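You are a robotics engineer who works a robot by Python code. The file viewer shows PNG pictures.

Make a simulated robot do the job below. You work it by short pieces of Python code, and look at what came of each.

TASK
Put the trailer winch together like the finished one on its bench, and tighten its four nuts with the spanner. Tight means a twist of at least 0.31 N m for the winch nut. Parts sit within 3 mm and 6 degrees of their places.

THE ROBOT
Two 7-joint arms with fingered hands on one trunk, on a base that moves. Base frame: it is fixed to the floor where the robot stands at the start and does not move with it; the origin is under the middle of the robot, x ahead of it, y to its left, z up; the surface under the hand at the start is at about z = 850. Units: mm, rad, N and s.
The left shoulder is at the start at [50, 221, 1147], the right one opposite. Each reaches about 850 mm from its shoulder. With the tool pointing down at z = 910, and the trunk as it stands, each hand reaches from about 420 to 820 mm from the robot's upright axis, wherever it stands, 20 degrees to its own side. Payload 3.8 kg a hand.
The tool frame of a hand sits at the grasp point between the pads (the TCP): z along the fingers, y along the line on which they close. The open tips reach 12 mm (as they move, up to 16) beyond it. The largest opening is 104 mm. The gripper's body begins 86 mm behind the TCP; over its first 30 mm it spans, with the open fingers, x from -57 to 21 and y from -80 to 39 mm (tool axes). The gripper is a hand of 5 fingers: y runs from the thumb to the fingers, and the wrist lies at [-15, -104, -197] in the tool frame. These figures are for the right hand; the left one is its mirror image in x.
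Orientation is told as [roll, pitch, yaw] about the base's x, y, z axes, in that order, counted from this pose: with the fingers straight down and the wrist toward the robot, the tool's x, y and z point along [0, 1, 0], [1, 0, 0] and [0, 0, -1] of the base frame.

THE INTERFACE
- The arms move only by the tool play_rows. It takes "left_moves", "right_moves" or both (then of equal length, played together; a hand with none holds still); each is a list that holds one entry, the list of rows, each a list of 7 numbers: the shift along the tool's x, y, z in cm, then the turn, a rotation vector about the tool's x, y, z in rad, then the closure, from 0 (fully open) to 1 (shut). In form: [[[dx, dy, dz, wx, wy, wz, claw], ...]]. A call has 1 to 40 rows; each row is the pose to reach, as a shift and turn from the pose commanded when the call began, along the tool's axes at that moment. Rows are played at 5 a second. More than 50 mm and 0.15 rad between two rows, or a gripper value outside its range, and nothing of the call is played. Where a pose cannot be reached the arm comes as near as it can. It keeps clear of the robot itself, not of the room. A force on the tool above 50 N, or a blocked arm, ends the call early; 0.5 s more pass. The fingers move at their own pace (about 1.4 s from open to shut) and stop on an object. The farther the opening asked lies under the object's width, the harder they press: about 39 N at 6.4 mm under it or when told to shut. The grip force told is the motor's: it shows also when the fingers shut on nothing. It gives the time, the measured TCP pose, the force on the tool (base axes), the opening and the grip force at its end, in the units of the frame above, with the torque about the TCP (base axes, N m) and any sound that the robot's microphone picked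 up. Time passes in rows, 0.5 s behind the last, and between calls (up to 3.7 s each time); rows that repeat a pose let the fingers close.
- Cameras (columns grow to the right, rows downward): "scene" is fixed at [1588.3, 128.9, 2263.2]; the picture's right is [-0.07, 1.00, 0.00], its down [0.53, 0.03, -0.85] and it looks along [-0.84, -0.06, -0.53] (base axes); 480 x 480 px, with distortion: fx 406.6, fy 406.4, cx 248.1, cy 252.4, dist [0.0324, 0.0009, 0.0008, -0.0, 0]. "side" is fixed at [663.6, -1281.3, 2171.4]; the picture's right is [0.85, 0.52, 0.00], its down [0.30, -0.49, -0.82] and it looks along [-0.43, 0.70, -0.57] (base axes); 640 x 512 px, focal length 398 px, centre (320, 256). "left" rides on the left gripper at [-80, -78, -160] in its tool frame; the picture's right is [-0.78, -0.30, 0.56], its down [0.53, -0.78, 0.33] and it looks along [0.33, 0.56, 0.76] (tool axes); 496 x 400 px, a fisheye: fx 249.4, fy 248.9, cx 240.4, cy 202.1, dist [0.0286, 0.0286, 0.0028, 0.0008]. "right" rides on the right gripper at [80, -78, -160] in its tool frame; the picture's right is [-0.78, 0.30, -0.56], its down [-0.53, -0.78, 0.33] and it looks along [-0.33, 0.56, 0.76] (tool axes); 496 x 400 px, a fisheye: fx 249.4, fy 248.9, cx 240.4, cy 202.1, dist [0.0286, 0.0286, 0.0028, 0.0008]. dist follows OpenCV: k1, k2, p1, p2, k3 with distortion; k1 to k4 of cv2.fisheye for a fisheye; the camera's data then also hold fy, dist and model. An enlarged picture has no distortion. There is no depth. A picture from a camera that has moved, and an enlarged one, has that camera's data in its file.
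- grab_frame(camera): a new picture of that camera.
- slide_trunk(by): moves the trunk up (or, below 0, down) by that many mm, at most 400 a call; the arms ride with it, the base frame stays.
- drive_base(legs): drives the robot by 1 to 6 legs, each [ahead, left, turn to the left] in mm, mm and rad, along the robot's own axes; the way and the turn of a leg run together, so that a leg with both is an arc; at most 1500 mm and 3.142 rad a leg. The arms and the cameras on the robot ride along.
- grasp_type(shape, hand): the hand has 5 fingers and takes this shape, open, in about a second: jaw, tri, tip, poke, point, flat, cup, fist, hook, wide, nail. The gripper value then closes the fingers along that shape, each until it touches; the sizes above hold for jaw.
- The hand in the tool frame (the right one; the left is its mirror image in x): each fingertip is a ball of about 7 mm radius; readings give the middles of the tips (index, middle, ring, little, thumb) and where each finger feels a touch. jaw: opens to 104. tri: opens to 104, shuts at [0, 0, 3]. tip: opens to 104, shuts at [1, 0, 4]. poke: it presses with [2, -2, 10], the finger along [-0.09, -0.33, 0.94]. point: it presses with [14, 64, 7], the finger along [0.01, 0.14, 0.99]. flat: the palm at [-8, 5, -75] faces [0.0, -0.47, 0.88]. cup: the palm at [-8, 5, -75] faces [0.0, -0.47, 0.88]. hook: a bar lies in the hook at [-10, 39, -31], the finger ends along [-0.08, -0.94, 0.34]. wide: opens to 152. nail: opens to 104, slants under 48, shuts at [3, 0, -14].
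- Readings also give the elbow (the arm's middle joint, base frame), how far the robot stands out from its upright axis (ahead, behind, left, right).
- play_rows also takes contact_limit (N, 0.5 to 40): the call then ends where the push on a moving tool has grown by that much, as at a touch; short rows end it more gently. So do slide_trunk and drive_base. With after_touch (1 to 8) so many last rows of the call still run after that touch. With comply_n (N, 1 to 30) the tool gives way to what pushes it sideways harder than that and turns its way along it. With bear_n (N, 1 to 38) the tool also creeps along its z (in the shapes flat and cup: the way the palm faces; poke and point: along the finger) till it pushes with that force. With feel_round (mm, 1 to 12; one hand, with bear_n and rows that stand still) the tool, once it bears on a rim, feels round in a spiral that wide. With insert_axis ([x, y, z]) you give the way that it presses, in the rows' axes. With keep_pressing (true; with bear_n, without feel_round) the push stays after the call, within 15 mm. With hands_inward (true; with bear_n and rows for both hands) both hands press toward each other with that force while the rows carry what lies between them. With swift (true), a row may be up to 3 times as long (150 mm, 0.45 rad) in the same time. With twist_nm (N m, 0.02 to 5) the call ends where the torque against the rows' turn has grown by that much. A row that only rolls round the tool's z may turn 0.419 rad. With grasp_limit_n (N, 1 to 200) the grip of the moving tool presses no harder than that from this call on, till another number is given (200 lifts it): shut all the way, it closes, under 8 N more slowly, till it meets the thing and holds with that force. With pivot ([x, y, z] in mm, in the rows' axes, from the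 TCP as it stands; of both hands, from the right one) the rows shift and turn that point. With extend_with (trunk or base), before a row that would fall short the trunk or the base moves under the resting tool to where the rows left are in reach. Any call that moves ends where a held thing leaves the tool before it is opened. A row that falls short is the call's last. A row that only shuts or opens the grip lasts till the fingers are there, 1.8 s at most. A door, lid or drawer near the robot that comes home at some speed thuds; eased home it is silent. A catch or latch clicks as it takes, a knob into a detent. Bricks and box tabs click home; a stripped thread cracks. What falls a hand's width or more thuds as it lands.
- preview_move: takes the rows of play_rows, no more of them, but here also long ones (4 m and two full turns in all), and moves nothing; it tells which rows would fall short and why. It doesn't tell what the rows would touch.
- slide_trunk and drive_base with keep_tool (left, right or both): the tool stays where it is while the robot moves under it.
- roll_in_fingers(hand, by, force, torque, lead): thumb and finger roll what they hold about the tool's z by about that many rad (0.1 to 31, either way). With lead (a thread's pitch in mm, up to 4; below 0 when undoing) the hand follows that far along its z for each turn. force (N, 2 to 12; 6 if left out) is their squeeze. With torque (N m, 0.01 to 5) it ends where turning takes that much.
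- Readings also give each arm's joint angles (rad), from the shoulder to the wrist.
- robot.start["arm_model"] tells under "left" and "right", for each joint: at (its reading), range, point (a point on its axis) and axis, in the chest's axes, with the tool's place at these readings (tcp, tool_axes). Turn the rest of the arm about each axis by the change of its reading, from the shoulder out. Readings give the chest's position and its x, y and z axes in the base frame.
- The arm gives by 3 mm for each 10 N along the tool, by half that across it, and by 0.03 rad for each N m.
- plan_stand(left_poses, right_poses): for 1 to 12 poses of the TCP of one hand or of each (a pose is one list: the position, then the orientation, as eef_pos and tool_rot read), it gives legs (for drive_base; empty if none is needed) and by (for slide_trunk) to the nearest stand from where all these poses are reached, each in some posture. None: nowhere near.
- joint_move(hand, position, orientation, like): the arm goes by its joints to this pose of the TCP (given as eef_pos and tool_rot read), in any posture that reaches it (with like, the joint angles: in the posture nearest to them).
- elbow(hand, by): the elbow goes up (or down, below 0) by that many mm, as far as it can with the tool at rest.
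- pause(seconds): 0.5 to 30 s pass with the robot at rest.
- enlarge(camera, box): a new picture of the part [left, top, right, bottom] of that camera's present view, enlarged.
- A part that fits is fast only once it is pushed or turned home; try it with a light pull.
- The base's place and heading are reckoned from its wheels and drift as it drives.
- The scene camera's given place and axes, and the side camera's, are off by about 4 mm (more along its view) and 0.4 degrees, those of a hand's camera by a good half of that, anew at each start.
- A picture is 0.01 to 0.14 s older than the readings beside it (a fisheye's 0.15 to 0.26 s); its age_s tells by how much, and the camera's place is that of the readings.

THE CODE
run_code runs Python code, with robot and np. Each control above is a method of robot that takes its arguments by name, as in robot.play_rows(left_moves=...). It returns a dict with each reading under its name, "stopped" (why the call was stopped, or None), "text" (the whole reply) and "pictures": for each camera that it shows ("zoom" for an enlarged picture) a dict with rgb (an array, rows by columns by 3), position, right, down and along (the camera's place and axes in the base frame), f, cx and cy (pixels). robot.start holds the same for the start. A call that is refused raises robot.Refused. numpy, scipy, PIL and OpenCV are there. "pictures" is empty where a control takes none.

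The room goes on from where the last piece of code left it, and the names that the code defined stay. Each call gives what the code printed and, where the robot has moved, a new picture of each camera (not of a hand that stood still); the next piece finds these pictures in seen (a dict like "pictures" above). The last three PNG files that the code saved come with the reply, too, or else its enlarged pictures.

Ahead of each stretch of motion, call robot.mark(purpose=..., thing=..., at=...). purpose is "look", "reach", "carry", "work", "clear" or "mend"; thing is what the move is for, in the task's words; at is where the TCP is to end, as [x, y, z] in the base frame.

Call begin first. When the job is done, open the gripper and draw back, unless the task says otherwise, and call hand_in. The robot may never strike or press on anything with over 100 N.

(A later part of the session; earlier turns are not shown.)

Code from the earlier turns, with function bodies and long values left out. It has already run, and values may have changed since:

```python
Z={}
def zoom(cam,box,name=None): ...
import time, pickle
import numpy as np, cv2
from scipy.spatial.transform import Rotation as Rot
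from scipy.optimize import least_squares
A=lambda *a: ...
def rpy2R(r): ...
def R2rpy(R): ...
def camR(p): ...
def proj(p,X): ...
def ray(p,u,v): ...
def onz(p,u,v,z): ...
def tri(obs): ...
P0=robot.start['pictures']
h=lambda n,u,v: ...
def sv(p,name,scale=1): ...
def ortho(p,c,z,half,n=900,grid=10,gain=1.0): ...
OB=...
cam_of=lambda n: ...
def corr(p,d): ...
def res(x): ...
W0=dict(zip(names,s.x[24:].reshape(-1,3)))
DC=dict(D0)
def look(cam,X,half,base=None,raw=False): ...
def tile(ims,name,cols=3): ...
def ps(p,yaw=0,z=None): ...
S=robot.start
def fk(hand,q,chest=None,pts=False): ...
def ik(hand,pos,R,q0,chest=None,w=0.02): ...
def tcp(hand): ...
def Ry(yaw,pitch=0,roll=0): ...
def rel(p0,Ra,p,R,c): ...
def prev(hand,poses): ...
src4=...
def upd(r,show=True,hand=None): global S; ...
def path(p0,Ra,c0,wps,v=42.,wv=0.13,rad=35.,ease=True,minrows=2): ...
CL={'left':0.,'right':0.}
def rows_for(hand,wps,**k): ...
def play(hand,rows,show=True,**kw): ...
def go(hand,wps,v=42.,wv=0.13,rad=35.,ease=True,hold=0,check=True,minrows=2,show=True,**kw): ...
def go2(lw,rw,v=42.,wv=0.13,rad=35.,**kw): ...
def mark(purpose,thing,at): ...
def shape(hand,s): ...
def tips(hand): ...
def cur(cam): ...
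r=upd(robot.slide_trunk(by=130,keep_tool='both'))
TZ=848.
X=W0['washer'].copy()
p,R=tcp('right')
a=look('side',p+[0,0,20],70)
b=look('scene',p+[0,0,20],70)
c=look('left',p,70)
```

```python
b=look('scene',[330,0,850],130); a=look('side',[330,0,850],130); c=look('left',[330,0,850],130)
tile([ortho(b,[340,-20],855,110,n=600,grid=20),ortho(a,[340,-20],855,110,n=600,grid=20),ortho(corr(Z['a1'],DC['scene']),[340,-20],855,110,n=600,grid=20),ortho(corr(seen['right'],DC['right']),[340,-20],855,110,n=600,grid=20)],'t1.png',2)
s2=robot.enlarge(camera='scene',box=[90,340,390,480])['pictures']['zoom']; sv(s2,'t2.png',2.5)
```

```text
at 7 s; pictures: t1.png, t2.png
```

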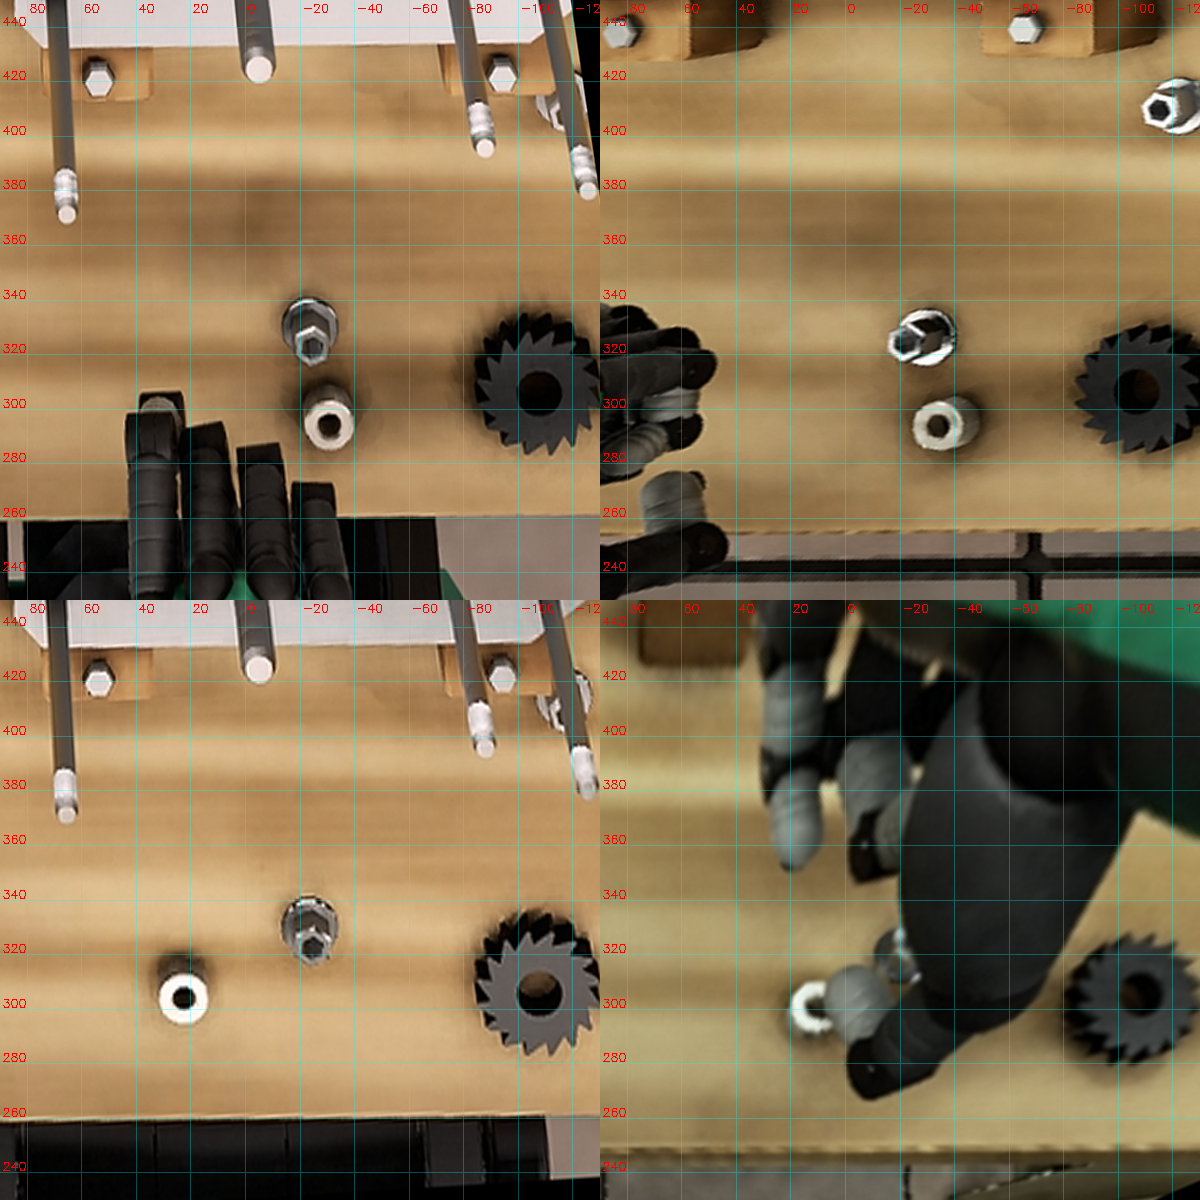

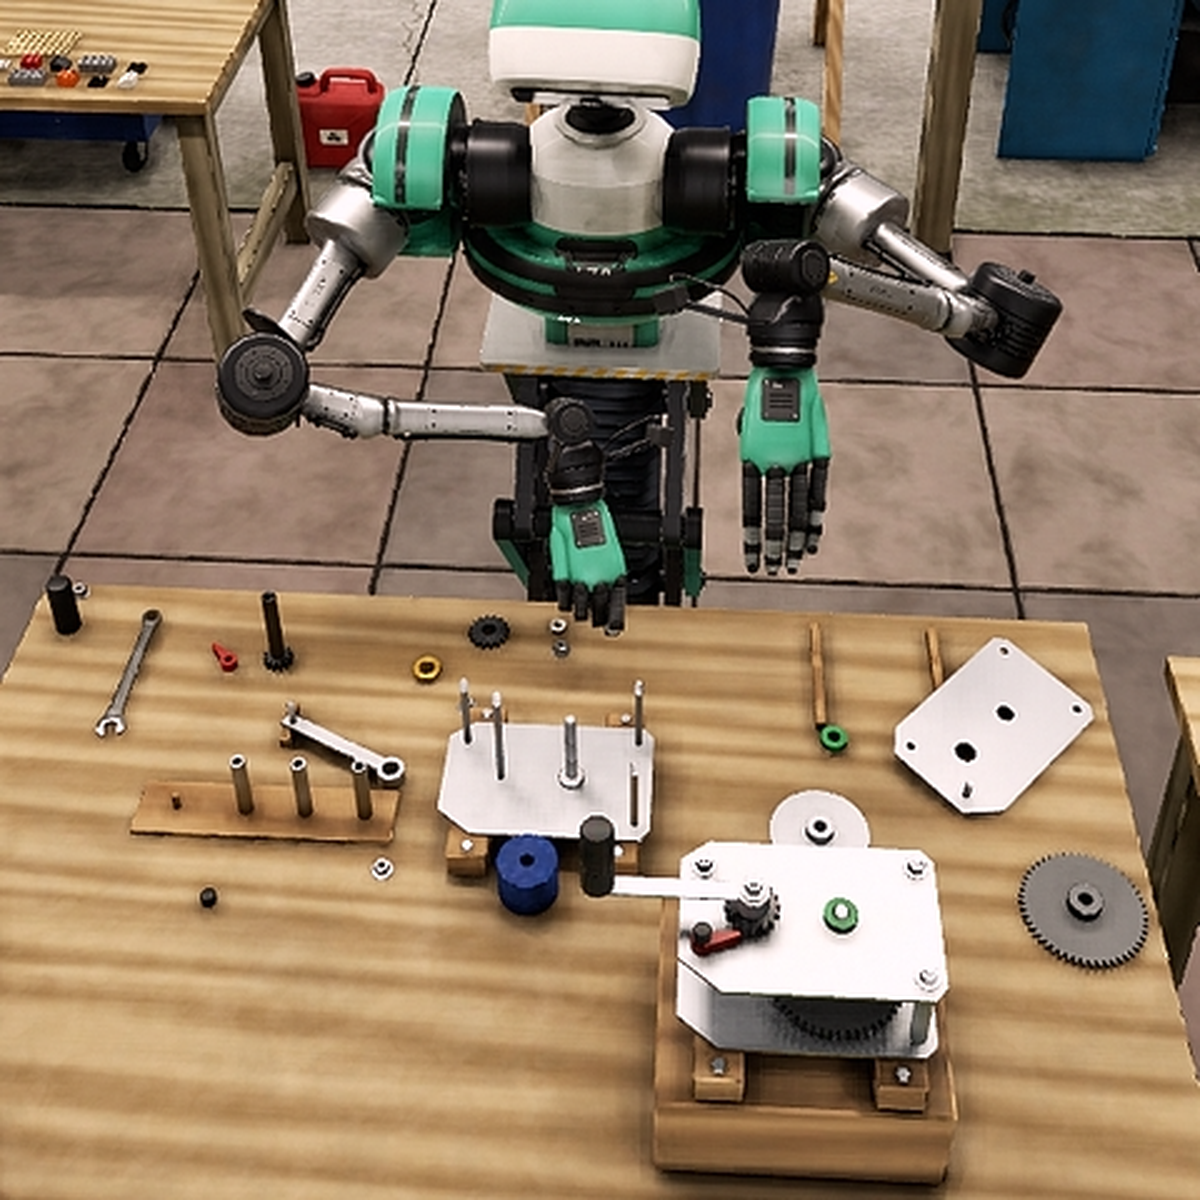

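```python
src5=r'''
OBS=[]   # (cam, viewid, picture(no rgb), name, u, v, sigma)
def norgb(p): return {k:v for k,v in p.items() if k!='rgb'}
PK={}
def picks(items,name='t1.png',half=10,n=300,cols=5,gain=1.0):
    """items: (cam,key[,half]); tiles are views straight along the line of sight, with a cross at the prediction"""
    ims=[]; PK.clear(); base={}
    for i,it in enumerate(items):
        cam,k=it[:2]; hf=it[2] if len(it)>2 else half; X=W[k]
        if cam not in base: base[cam]=cur(cam)
        try: raw=look(cam,X,hf*1.5,base[cam],raw=True)
        except Exception as e:
            print(cam,k,'not in view'); ims.append(np.zeros((n,n,3),np.uint8)); continue
        p=corr(raw,DC[cam]); d=X-p['position']; d/=np.linalg.norm(d)
        a=np.cross(d,[0,0,1.]); a/=np.linalg.norm(a); b=np.cross(d,a)
        s=2*hf/n; ii=(np.arange(n)-n/2)*s
        G=X+ii[None,:,None]*a+ii[:,None,None]*b
        uv=proj(p,G.reshape(-1,3)).astype(np.float32)
        im=cv2.remap(raw['rgb'],uv[:,0].reshape(n,n),uv[:,1].reshape(n,n),cv2.INTER_CUBIC)
        if gain!=1: im=(255*(im/255.)**(1/gain)).astype(np.uint8)
        m=n//2
        for (x0,y0,x1,y1) in [(m-14,m,m-3,m),(m+3,m,m+14,m),(m,m-14,m,m-3),(m,m+3,m,m+14)]: cv2.line(im,(x0,y0),(x1,y1),(255,0,0),1)
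        cv2.putText(im,'%d %s %s'%(i,cam,k),(3,14),0,0.5,(255,0,255),1)
        ims.append(im); PK[i]=(cam,k,raw,p,X.copy(),a,b,s,n,cols)
    tile(ims,name,cols)
def take(d,sig=0.25):
    """d: tile index -> pixel in the tiled picture"""
    for i,(u,v) in d.items():
        cam,k,raw,p,X,a,b,s,n,cols=PK[i]; u-=(i%cols)*n; v-=(i//cols)*n
        Y=X+(u-n/2)*s*a+(v-n/2)*s*b; uv=proj(p,Y)[0]
        OBS.append((cam,tuple(np.round(raw['position'],1)),norgb(raw),k,uv[0],uv[1],sig if cam in('left','right') else 0.4))
def bundle(verbose=True,vs=(0.3,0.0012),show=None):
    names=sorted({o[3] for o in OBS}); ni={k:i for i,k in enumerate(names)}
    views=sorted({(o[0],o[1]) for o in OBS if o[0] in('left','right')}); vi={k:i for i,k in enumerate(views)}
    cams=['scene','side','left','right']; sg={'scene':[4,4,6,.007,.007,.007],'side':[4,4,6,.007,.007,.007],'left':[2,2,3,.004,.004,.004],'right':[2,2,3,.004,.004,.004]}
    dirs=[]; 
    for o in OBS:
        p=o[2]; d=np.array([(o[4]-p['cx'])/p['f'],(o[5]-p['cy'])/p['f'],1]); dirs.append(d/np.linalg.norm(d))
    dirs=np.array(dirs); Rm=np.array([(lambda U:U[0]@U[2])(np.linalg.svd(camR(o[2]))) for o in OBS]); Pp=np.array([o[2]['position'] for o in OBS])
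    ci=np.array([cams.index(o[0]) for o in OBS]); pi=np.array([ni[o[3]] for o in OBS]); wi=np.array([vi.get((o[0],o[1]),len(views)) for o in OBS]); so=np.array([o[6] for o in OBS])
    nv=len(views); SG=np.array([sg[c] for c in cams]); VS=np.r_[[vs[0]]*3,[vs[1]]*3]
    def parts(x): return x[:24].reshape(4,6),x[24:24+6*nv].reshape(nv,6),x[24+6*nv:].reshape(-1,3)
    def er(x):
        D,V,X=parts(x); d=D[ci]+np.vstack([V,np.zeros(6)])[wi]
        c=np.einsum('nij,nj->ni',Rm,X[pi]-Pp)-d[:,:3]; c=Rot.from_rotvec(d[:,3:]).apply(c)
        return c-dirs*np.sum(c*dirs,1)[:,None]
    def res(x):
        D,V,X=parts(x)
        r=[(er(x)/so[:,None]).ravel(),(D/SG).ravel(),(V/VS).ravel(),(X-X0).ravel()/50]
        for k,(ax,val,s_) in FIX.items():
            if k in ni: r.append([(X[ni[k],ax]-val)/s_])
        return np.concatenate(r)
    X0=np.array([W[k] for k in names])
    s=least_squares(res,np.r_[np.concatenate([DC[c] for c in cams]),np.zeros(6*nv),X0.ravel()],loss='soft_l1',x_scale='jac')
    D,V,X=parts(s.x); e=np.linalg.norm(er(s.x),axis=1)
    for i,c in enumerate(cams):
        DC[c]=D[i].copy()
        if verbose: print(c,D[i,:3],np.degrees(D[i,3:]))
    for k in names: W[k]=X[ni[k]].copy()
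    if verbose:
        print('rms mm',np.sqrt(np.mean(e**2)).round(2),'worst',[(OBS[i][0],OBS[i][3],e[i].round(1)) for i in np.argsort(-e)[:4]],'view shifts',np.abs(V[:,:3]).max().round(2),np.abs(V[:,3:]).max().round(4))
        for k in (show or []): print(k,W[k])
FIX={}
'''
open('geo.py','a').write(src5); exec(src5)
W={k:v.copy() for k,v in W0.items()}
for k in OB:
    for n,uv in OB[k].items():
        p,u,v=h(n,*uv); OBS.append((cam_of(n),tuple(np.round(p['position'],1)),norgb(p),k if k!='washer' else 'washer0',u,v,0.4))
W['washer0']=W['washer'].copy(); W['washer']=A(294.5,-32,855)
picks([('right',k) for k in ['sNL','sFL','axle','pin','b1','ratchet','gbush','flange','sp1','drum']]+[('scene','washer',12),('side','washer',12),('left','washer',12),('left','ratchet',12),('left','axle',12)])
```

```text
left ratchet not in view
at 7 s; pictures: t1.png
```

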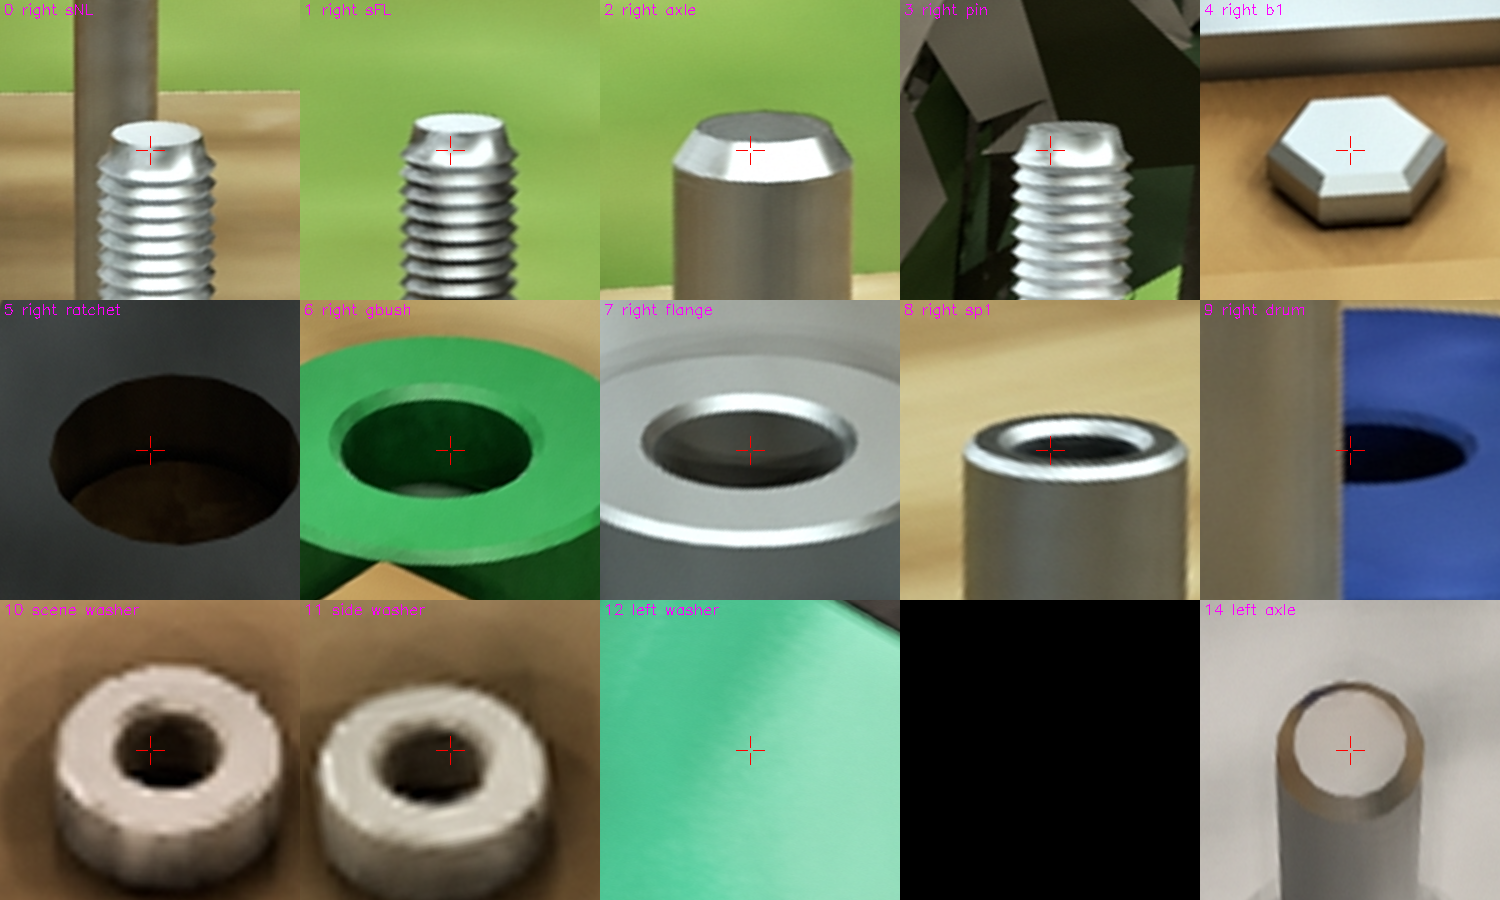

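```python
take({0:(156,134),1:(459,122),2:(763,127),3:(1072,129),4:(1356,135),5:(175,459),6:(437,441),7:(749,441),8:(1076,440),10:(168,745),11:(432,759),14:(1350,742)})
t=time.time(); bundle(show=['washer','nutA','axle','pin','sNL','sFL','sNR','sNLb','ratchet','gear','flange','pinion']); print(time.time()-t)
r=upd(robot.pause(seconds=0.5),hand='right'); print(S['right_fingertips'])
tp=tips('right'); W['ti']=tp[0]; W['tt']=tp[4]
picks([('right','ti',14),('right','tt',14),('scene','tt',20),('side','tt',20),('left','ti',20)])
```

```text
scene [-2.91  3.26  6.53] [ 0.23 -0.38  0.01]
side [ 2.49  4.46 -6.1 ] [-0.07  0.25 -0.  ]
left [ 0.59 -0.28 -1.61] [ 0.08 -0.01  0.14]
right [ 0.39  0.16 -2.77] [0.08 0.07 0.22]
rms mm 0.36 worst [('right', 'crank', np.float64(2.1)), ('side', 'axle', np.float64(1.1)), ('side', 'sFL', np.float64(1.0)), ('right', 'sFL', np.float64(0.9))] view shifts 0.23 0.001
washer [290.54 -31.58 854.37]
nutA [322.53 -24.59 859.42]
axle [519.42   5.4  972.85]
pin [ 520.01  -65.32 1004.61]
sNL [470.66  69.85 973.19]
sFL [566.41  70.82 972.77]
sNR [ 478.62 -105.13  972.1 ]
sNLb [470.95  70.05 883.33]
ratchet [ 304.45 -107.74  857.4 ]
gear [611.18 499.67 869.15]
flange [542.57 253.98 862.8 ]
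pinion [ 358.15 -334.53  950.21]
1.172245740890503
R t 7.1 pos [304.5, 21.8, 888.8] rot [0.001, 0.005, 0.301] F [-0.1, 0.4, -0.2] T [0.03, 0.01, -0.03] w 30.5 gf 0.1
    left_mean force: [-0.23, 0.0, -0.07] | right_mean force: [0.33, 0.26, -0.72]
[[1.6, 21.4, -14.1], [-10.0, -4.3, -46.6], [-25.4, -7.0, -55.5], [-35.6, -8.3, -61.9], [1.6, -22.9, -15.5]]
at 7 s; pictures: scene, side, t1.png
```

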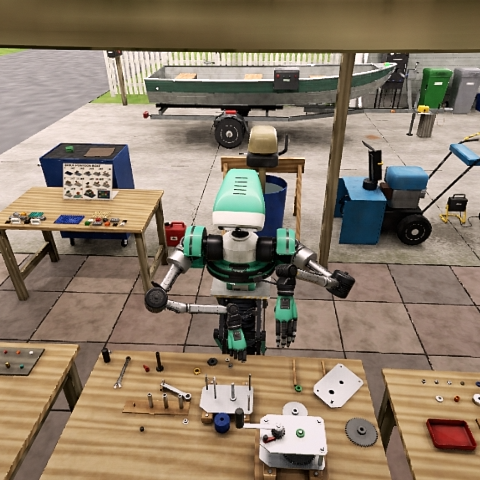

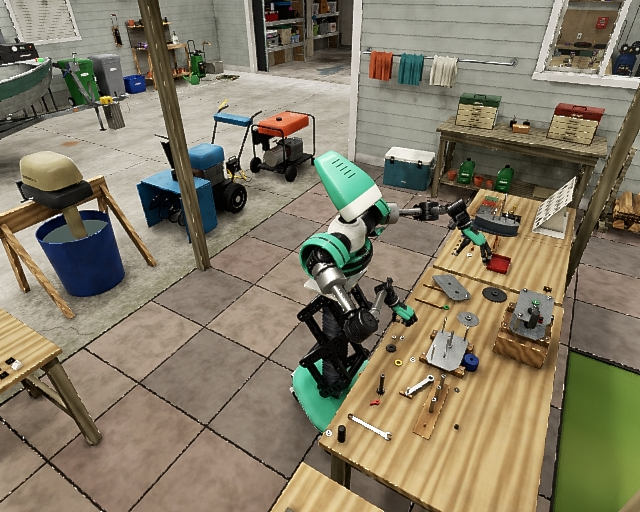

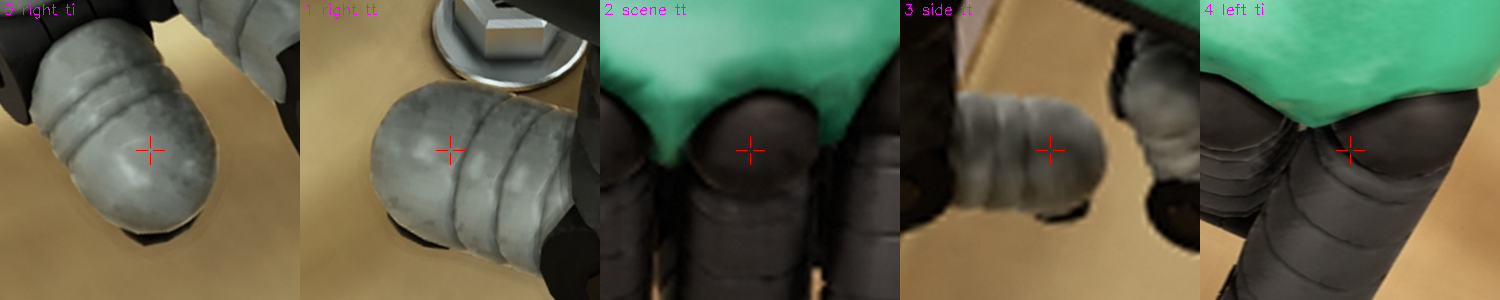

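```python
TZ=849.
W['washer']=A(291.5,-32,856)
def at_tool(X,R,off): return A(X)-R@A(off)
Rg=Ry(-0.7); X=W['washer']
tgt=at_tool([X[0],X[1],TZ+12],Rg,[2,-0.7,0])
mark('reach','washer',tgt)
go('right',[([tgt[0]+2,tgt[1]+8,TZ+34],Ry(-0.5),0.73),(tgt,Rg,0.73)],hold=1)
print(S['right_fingertips'],S['right_joint angles'])
picks([('right','washer',14),('right','nutA',14),('right','ratchet',14),('right','sNL'),('right','sNR'),('right','axle'),('right','pin'),('right','b2'),('right','ybush',14),('right','nutB',14)])
```

```text
R t 9.6 pos [289.3, -34.5, 860.1] rot [0.007, -0.005, -0.7] F [-0.3, 0.6, -0.3] T [-0.02, 0.0, 0.03] w 28.8 gf 0.0
    right joints allow a turn about the tool's z of: [4.712, -1.047]
[[1.6, 21.4, -14.2], [-10.0, -4.3, -46.6], [-25.4, -7.0, -55.5], [-35.6, -8.3, -61.9], [2.2, -22.1, -15.2]] [1.264, 0.267, -2.046, 2.033, -2.45, 1.826, -0.487]
right sNL not in view
right axle not in view
right pin not in view
at 10 s; pictures: scene, right, side, t1.png
```

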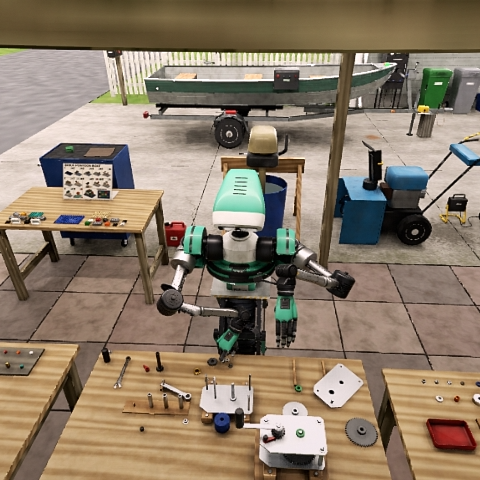

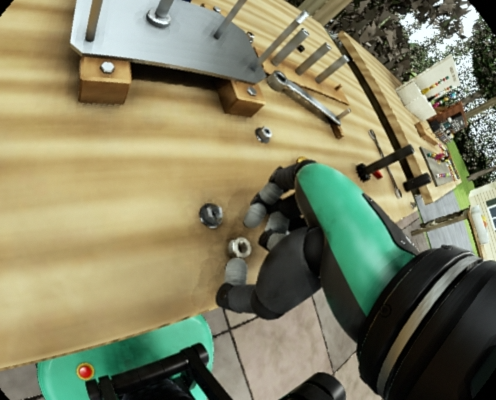

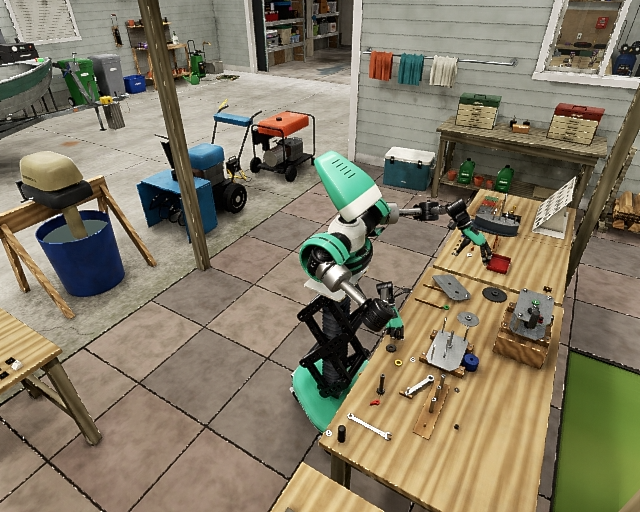

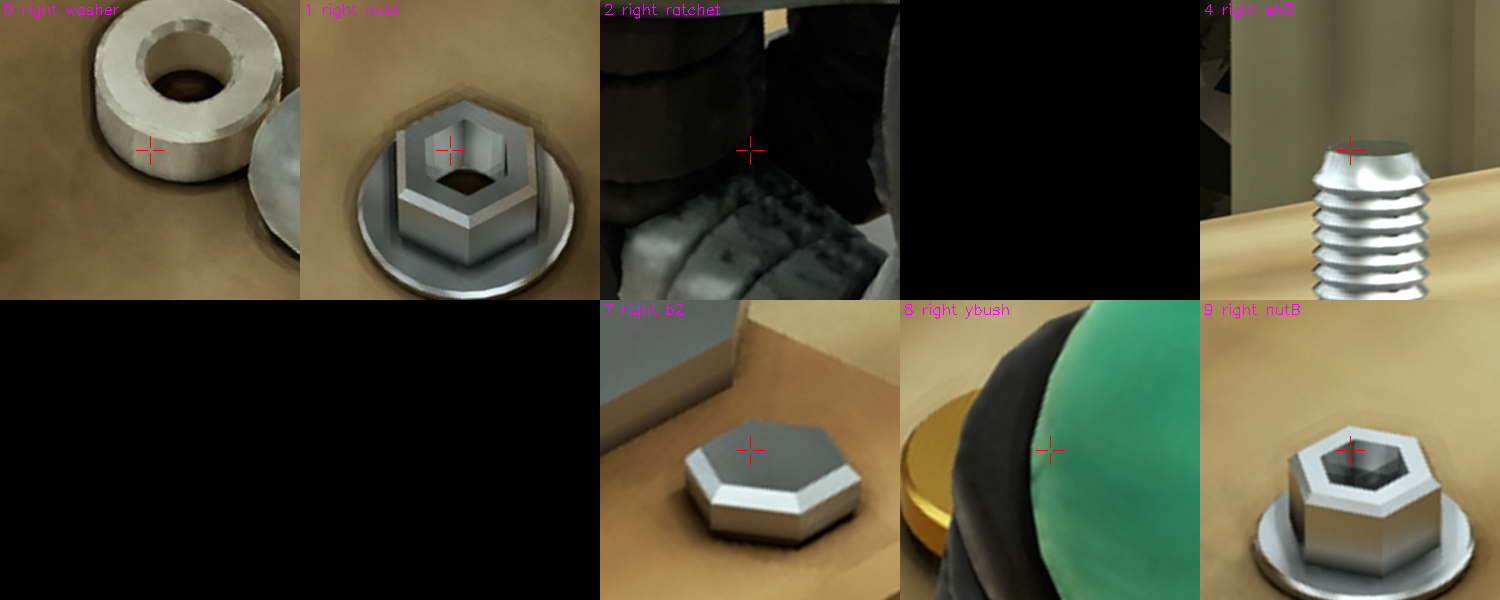

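```python
OBS[:]=[o for o in OBS if o[3]!='washer']
take({0:(189,58),1:(467,152),4:(1371,148),7:(772,454),9:(1363,464)})
o=[o for o in OBS if o[3]=='washer'][0]; W['washer']=onz(corr(o[2],DC['right']),o[4],o[5],856.5); print(W['washer'])
bundle(show=['washer','nutA','axle','pin','sNR','nutB'])
picks([('right','washer',14),('scene','washer',14),('side','washer',14),('right','b1'),('right','pinion',12),('right','sp1',12),('right','sp3',12),('right','crank',16),('right','crankpin',12),('right','sNRb')])
```

```text
[288.8 -42.6 856.5]
scene [-1.68  3.45  6.7 ] [ 0.19 -0.37  0.01]
side [ 2.69  3.4  -5.19] [-0.08  0.27 -0.01]
left [-0.14  0.76 -2.13] [ 0.11 -0.    0.13]
right [-0.47 -0.24 -4.04] [0.1  0.08 0.26]
rms mm 0.36 worst [('right', 'crank', np.float64(2.1)), ('side', 'axle', np.float64(1.1)), ('side', 'sFL', np.float64(0.9)), ('right', 'sFL', np.float64(0.9))] view shifts 0.22 0.0008
washer [289.23 -41.95 856.05]
nutA [321.38 -23.47 860.05]
axle [518.33   6.57 973.35]
pin [ 518.95  -64.14 1005.1 ]
sNR [ 477.54 -103.97  972.8 ]
nutB [ 406.56 -116.48  858.91]
at 10 s; pictures: t1.png
```

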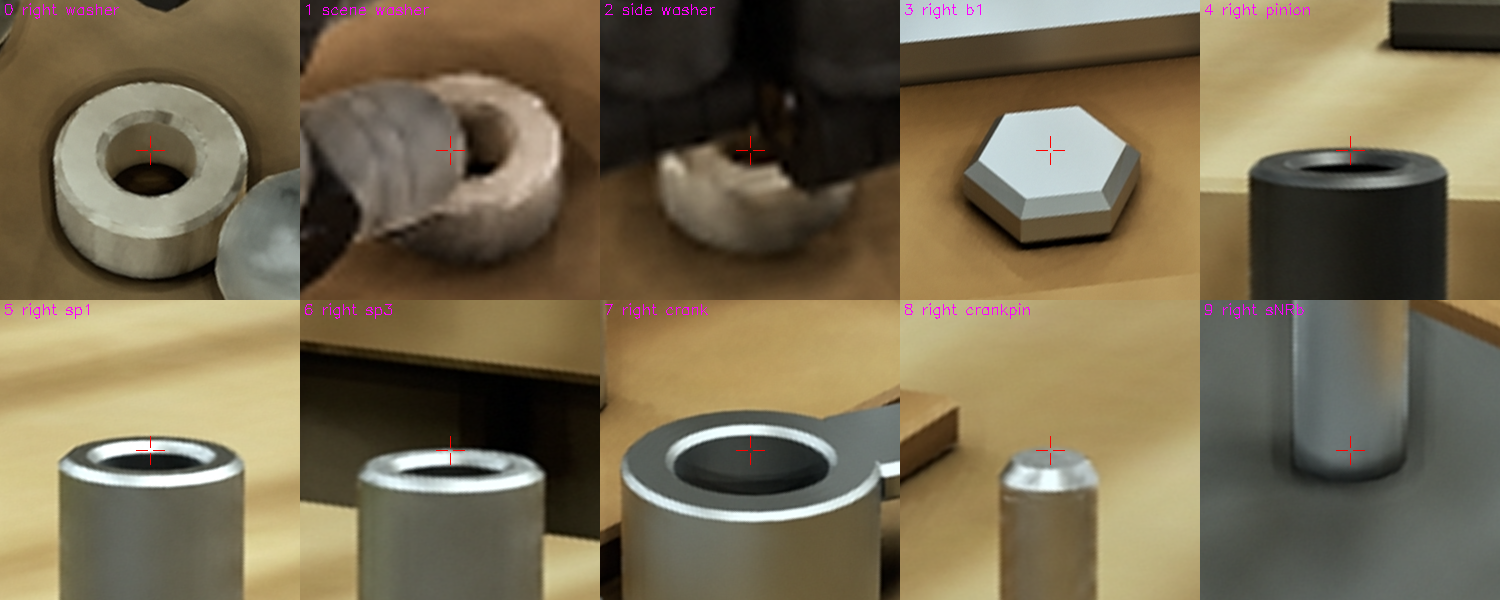

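```python
take({1:(467,139),3:(1051,153),4:(1348,164),5:(151,456),6:(452,464),7:(751,459),8:(1050,458),9:(1350,461)})
s_=open('geo.py').read().replace("""        for k,(ax,val,s_) in FIX.items():
            if k in ni: r.append([(X[ni[k],ax]-val)/s_])""","""        for k,(ax,val,s_) in FIX.items():
            if k in ni: r.append(np.atleast_1d((X[ni[k]][ax]-val)/s_))""")
open('geo.py','w').write(s_)
i0=s_.index('def bundle'); i1=s_.index('FIX={}'); exec(s_[i0:i1])
tp=tips('right'); W['ti1']=tp[0]; W['tt1']=tp[4]
FIX['ti1']=(slice(0,3),tp[0].copy(),0.5); FIX['tt1']=(slice(0,3),tp[4].copy(),0.5)
picks([('right','ti1',10),('right','tt1',10),('scene','ti1',14),('scene','tt1',14),('side','tt1',14)])
```

```text
at 10 s; pictures: t1.png
```

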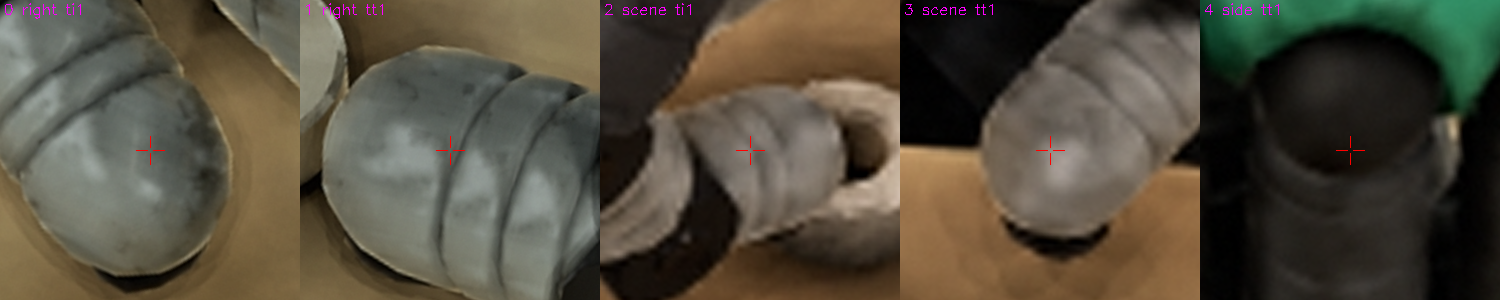

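```python
take({0:(133,176),1:(434,160),2:(773,158),3:(1060,157)},sig=0.6)
OBS[:]=[o for o in OBS if not(o[3]=='crank' and o[0]=='right' and o[6]==0.4 and abs(o[2]['f']-471.9)<1 and abs(o[2]['cx']-572.9)<1)]
bundle(show=['washer','washer0','nutA','axle','pin','sNR','nutB','sNRb'])
X=W['washer']; Rg=Ry(-0.7)
tgt=at_tool([X[0],X[1],TZ],Rg,[2,-0.4,0])
mark('reach','washer',tgt+[0,0,-6])
go('right',[(tgt+[0,0,6],Rg),(tgt+[0,0,-1],Rg)],v=8,rad=3,ease=False)
go('right',[(tgt+[0,0,-12],Rg)],v=1.5,ease=False,contact_limit=3)
print(S['right_fingertips']); print(tips('right')[[0,4]])
picks([('right','washer',25),('scene','washer',25)],n=450)
```

```text
scene [-1.88  3.26  6.24] [ 0.18 -0.35  0.02]
side [ 1.73  3.44 -6.94] [-0.08  0.28 -0.  ]
left [ 0.26  0.49 -2.85] [ 0.12 -0.02  0.14]
right [ 0.12  0.4  -4.31] [0.09 0.05 0.26]
rms mm 0.32 worst [('side', 'axle', np.float64(1.1)), ('side', 'sFL', np.float64(1.0)), ('right', 'sFL', np.float64(0.8)), ('right', 'nutA', np.float64(0.7))] view shifts 0.21 0.0013
washer [288.5  -41.54 857.91]
washer0 [300.5   22.26 857.28]
nutA [320.85 -24.41 860.14]
axle [517.95   5.71 973.58]
pin [ 518.59  -65.03 1005.33]
sNR [ 477.16 -104.87  973.29]
nutB [ 406.11 -117.44  859.3 ]
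sNRb [ 477.3  -104.95  883.04]
R t 10.6 pos [287.8, -43.2, 848.9] rot [-0.001, 0.001, -0.699] F [-0.1, 0.0, -0.3] T [0.02, 0.01, 0.0] w 28.8 gf 0.1
    right joints allow a turn about the tool's z of: [4.712, -0.873]
R t 12.4 pos [287.4, -42.7, 843.0] rot [0.001, 0.0, -0.7] F [0.0, 0.5, 1.9] T [-0.01, -0.03, 0.0] w 28.6 gf 0.0
STOPPED: stopped in row 7 (right hand): the force on the tool changed by as much as was asked; the commanded pose now lies on the row's line, as far along as the tool got
    right_touch: [[6.4, 16.7, -6.7], -, -, -, -] | right joints allow a turn about the tool's z of: [4.712, -0.873] | stopped in row 7 (right hand): the force on the tool changed by as much as was asked; the commanded pose now lies on the row's line, as far along as the tool got
[[1.6, 21.4, -14.2], [-10.0, -4.3, -46.6], [-25.4, -7.0, -55.5], [-35.6, -8.3, -61.9], [2.2, -22.1, -15.2]]
[[304.79 -55.27 857.2 ]
 [271.9  -26.79 858.2 ]]
at 12 s; pictures: scene, right, side, t1.png
```

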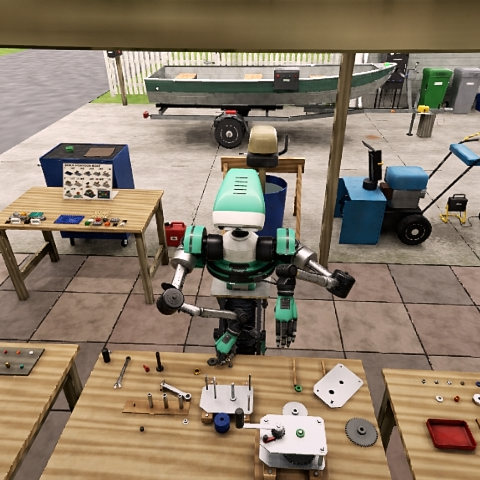

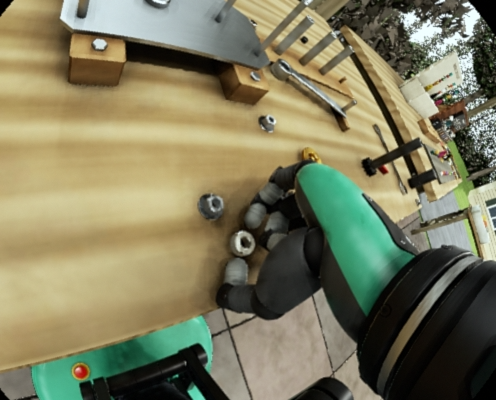

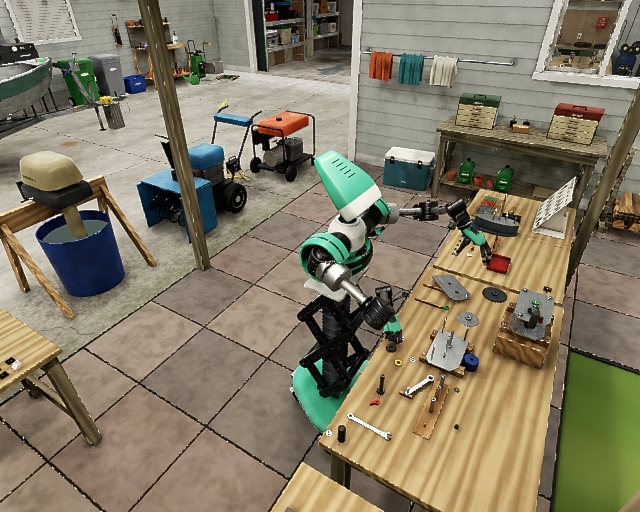

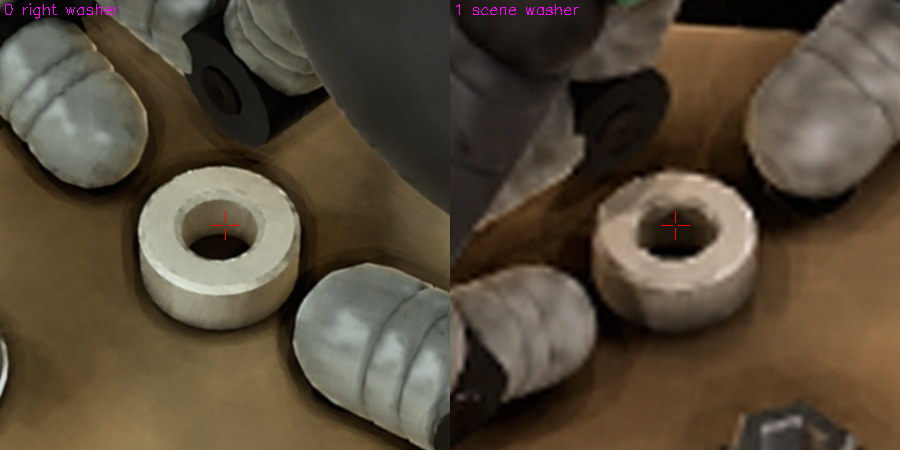

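```python
TZ=849.7
take({0:(219,223),1:(677,225)})
mark('reach','washer',tcp('right')[0])
play('right',[[0,0,0,0,0,0,1.0]]*2,grasp_limit_n=5,bear_n=3)
print(S['right_fingertips'])
picks([('right','washer',25),('scene','washer',25)],n=450)
```

```text
R t 14.5 pos [287.1, -42.9, 843.2] rot [0.001, 0.0, -0.7] F [-0.5, -0.4, 4.4] T [0.0, -0.06, 0.01] w 13.1 gf 5.4
    left_mean force: [-0.09, -0.15, 0.07] | right_mean force: [-0.55, -0.57, 3.41] | right_touch: [[4.0, 10.7, -11.8], -, -, -, [2.9, -8.4, -14.2]] | right joints allow a turn about the tool's z of: [4.712, -0.873]
[[2.8, 12.9, -14.0], [-8.2, -2.3, -57.6], [-24.9, -6.5, -63.3], [-35.8, -6.0, -69.0], [2.9, -15.0, -15.0]]
at 15 s; pictures: scene, right, side, t1.png
```

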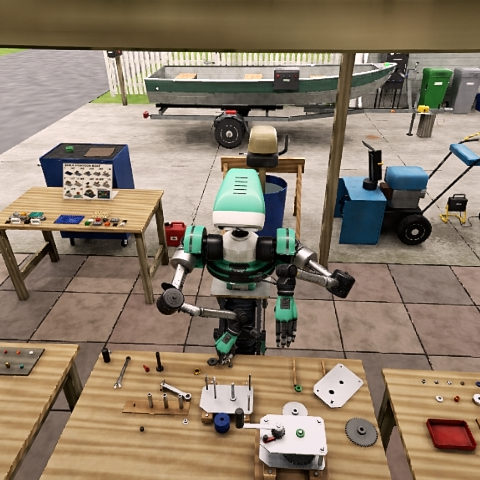

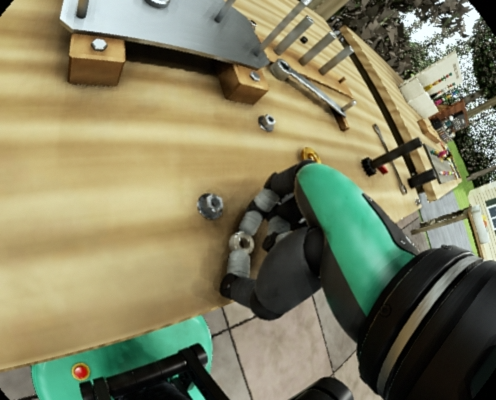

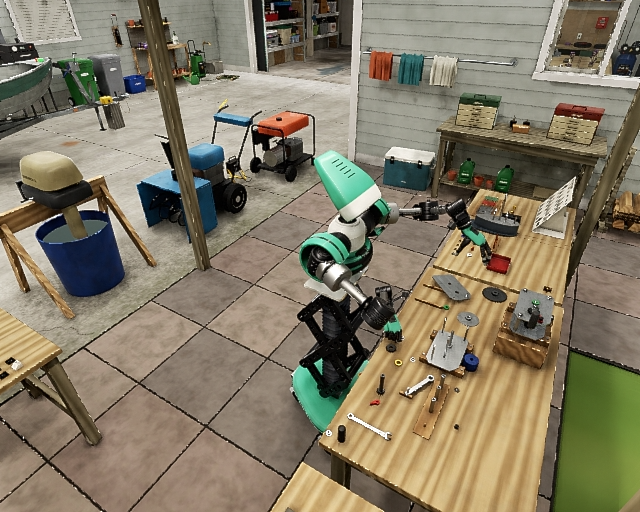

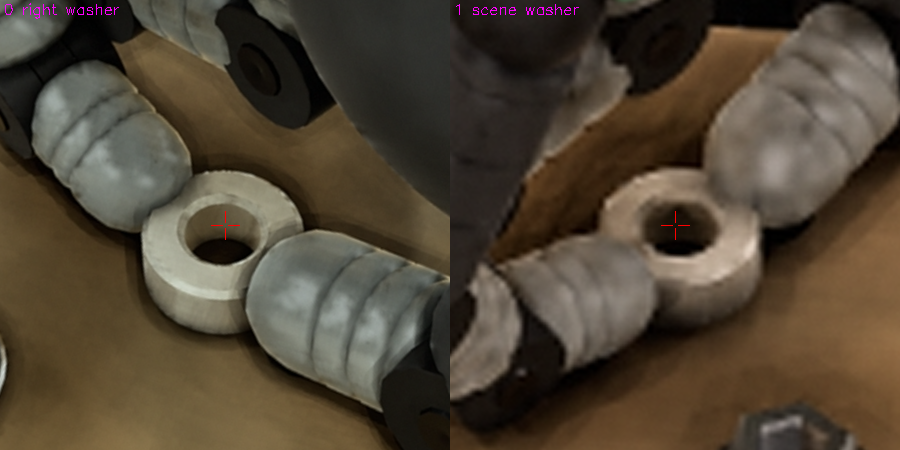

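```python
def Rt(yaw,ty=0,tx=0): return Ry(yaw)@Rot.from_rotvec([tx,ty,0]).as_matrix()
def in_tool(hand,X): p,R=tcp(hand); return R.T@(A(X)-p)
def from_tool(hand,o): p,R=tcp(hand); return p+R@A(o)
bundle(False)
print(W['washer'],in_tool('right',W['washer']))
off=A(2.4,-0.9,-14.3)
Rp=Rt(-0.1,0.03); tgt=at_tool(W['pin']+[0,0,8+6],Rp,off)
mark('carry','washer',at_tool(W['pin']+[0,0,-45],Rp,off))
p,R=tcp('right')
rows=[[0,0,-0.8*i,0,0,0,1.] for i in (1,2)]
Q=path(p+[0,0,16],R,1.,[(p+[20,0,150],Rt(-0.55),1.),(tgt+[-50,0,25],Rp,1.),(tgt,Rp,1.)],rad=[70,30])
rows+=[rel(p,R,*q) for q in Q]; rows+=rows[-1:]
print(robot.preview_move(right_moves=[rows])['text'][:100])
play('right',rows)
W['held']=from_tool('right',off)
picks([('right','held',25),('scene','held',25),('side','held',25),('right','pin',12),('right','axle',12),('right','sFL',12)],n=400,cols=3)
```

```text
[288.69 -41.54 858.1 ] [  2.08   0.34 -14.9 ]
every row is in reach
right fingertips at the last pose, as now bent (base frame): [[534.0, -65.0, 1
R t 17.6 pos [520.7, -67.4, 1002.7] rot [0.027, -0.002, -0.101] F [-0.2, -0.1, -0.2] T [0.02, -0.02, 0.02] w 12.5 gf 4.7
    right_touch: [[3.1, 7.7, -12.7], -, -, -, [3.2, -9.5, -12.8]] | right joints allow a turn about the tool's z of: [2.269, -0.873]
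at 18 s; pictures: scene, right, side, t1.png
```

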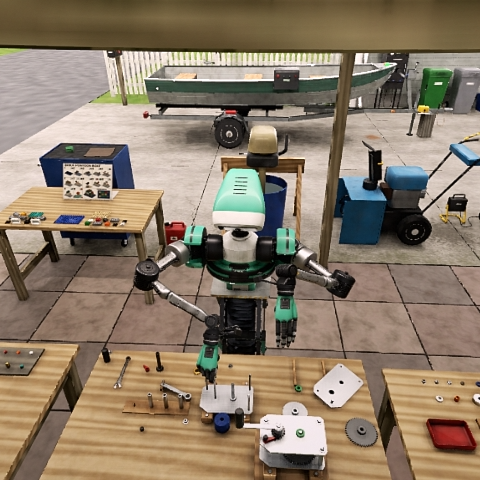

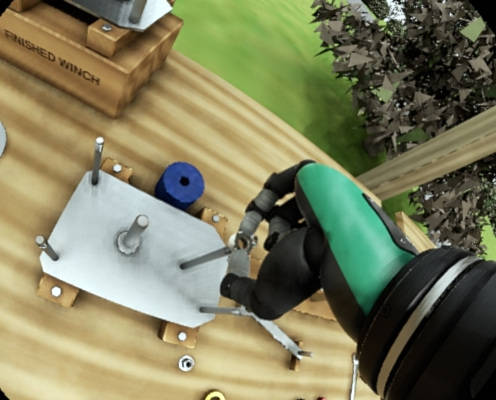

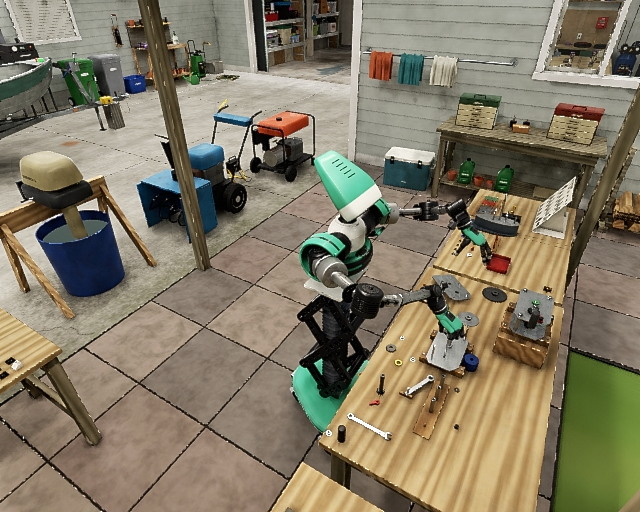

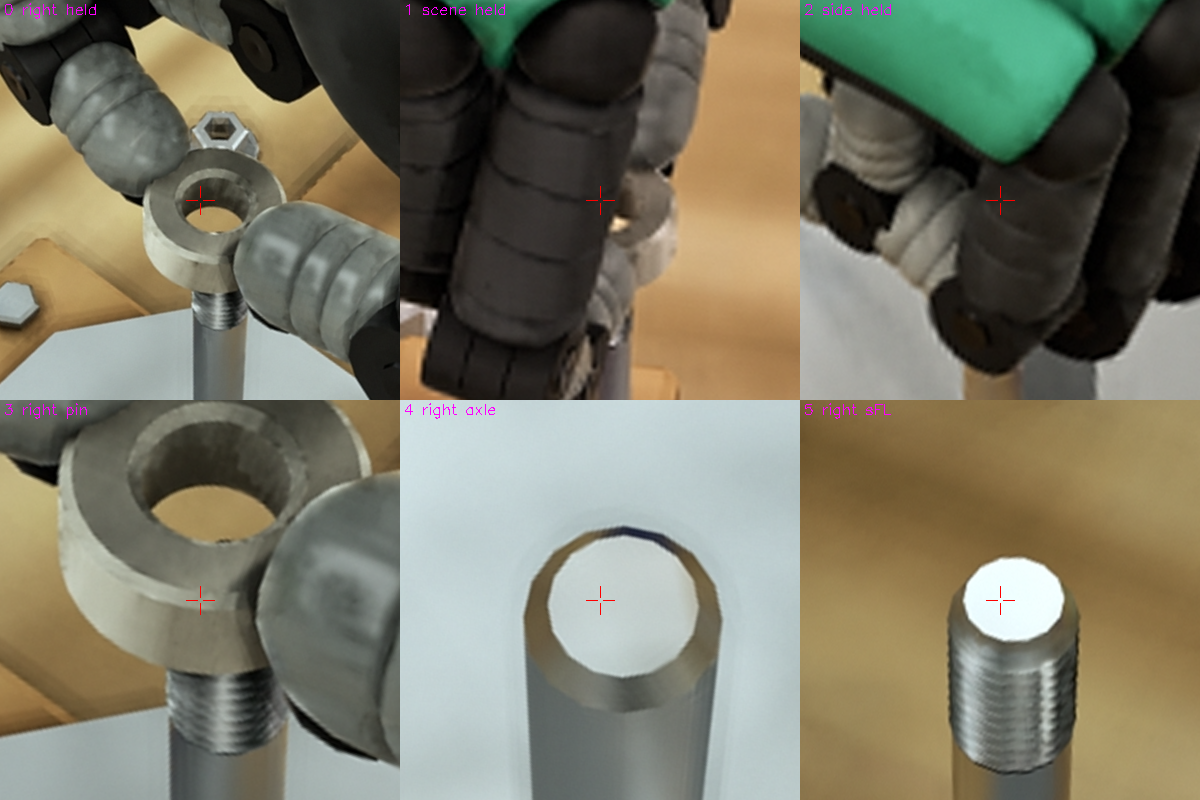

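```python
take({4:(623,605),5:(1014,599)})
picks([('right',k) for k in ['sNL','b1','b2','b3','b4','drum','nutB','sNRb','pinb','sFLb']]+[('left',k) for k in ['sNL','sFL','b1','b4','flange']])
```

```text
at 18 s; pictures: t1.png
```

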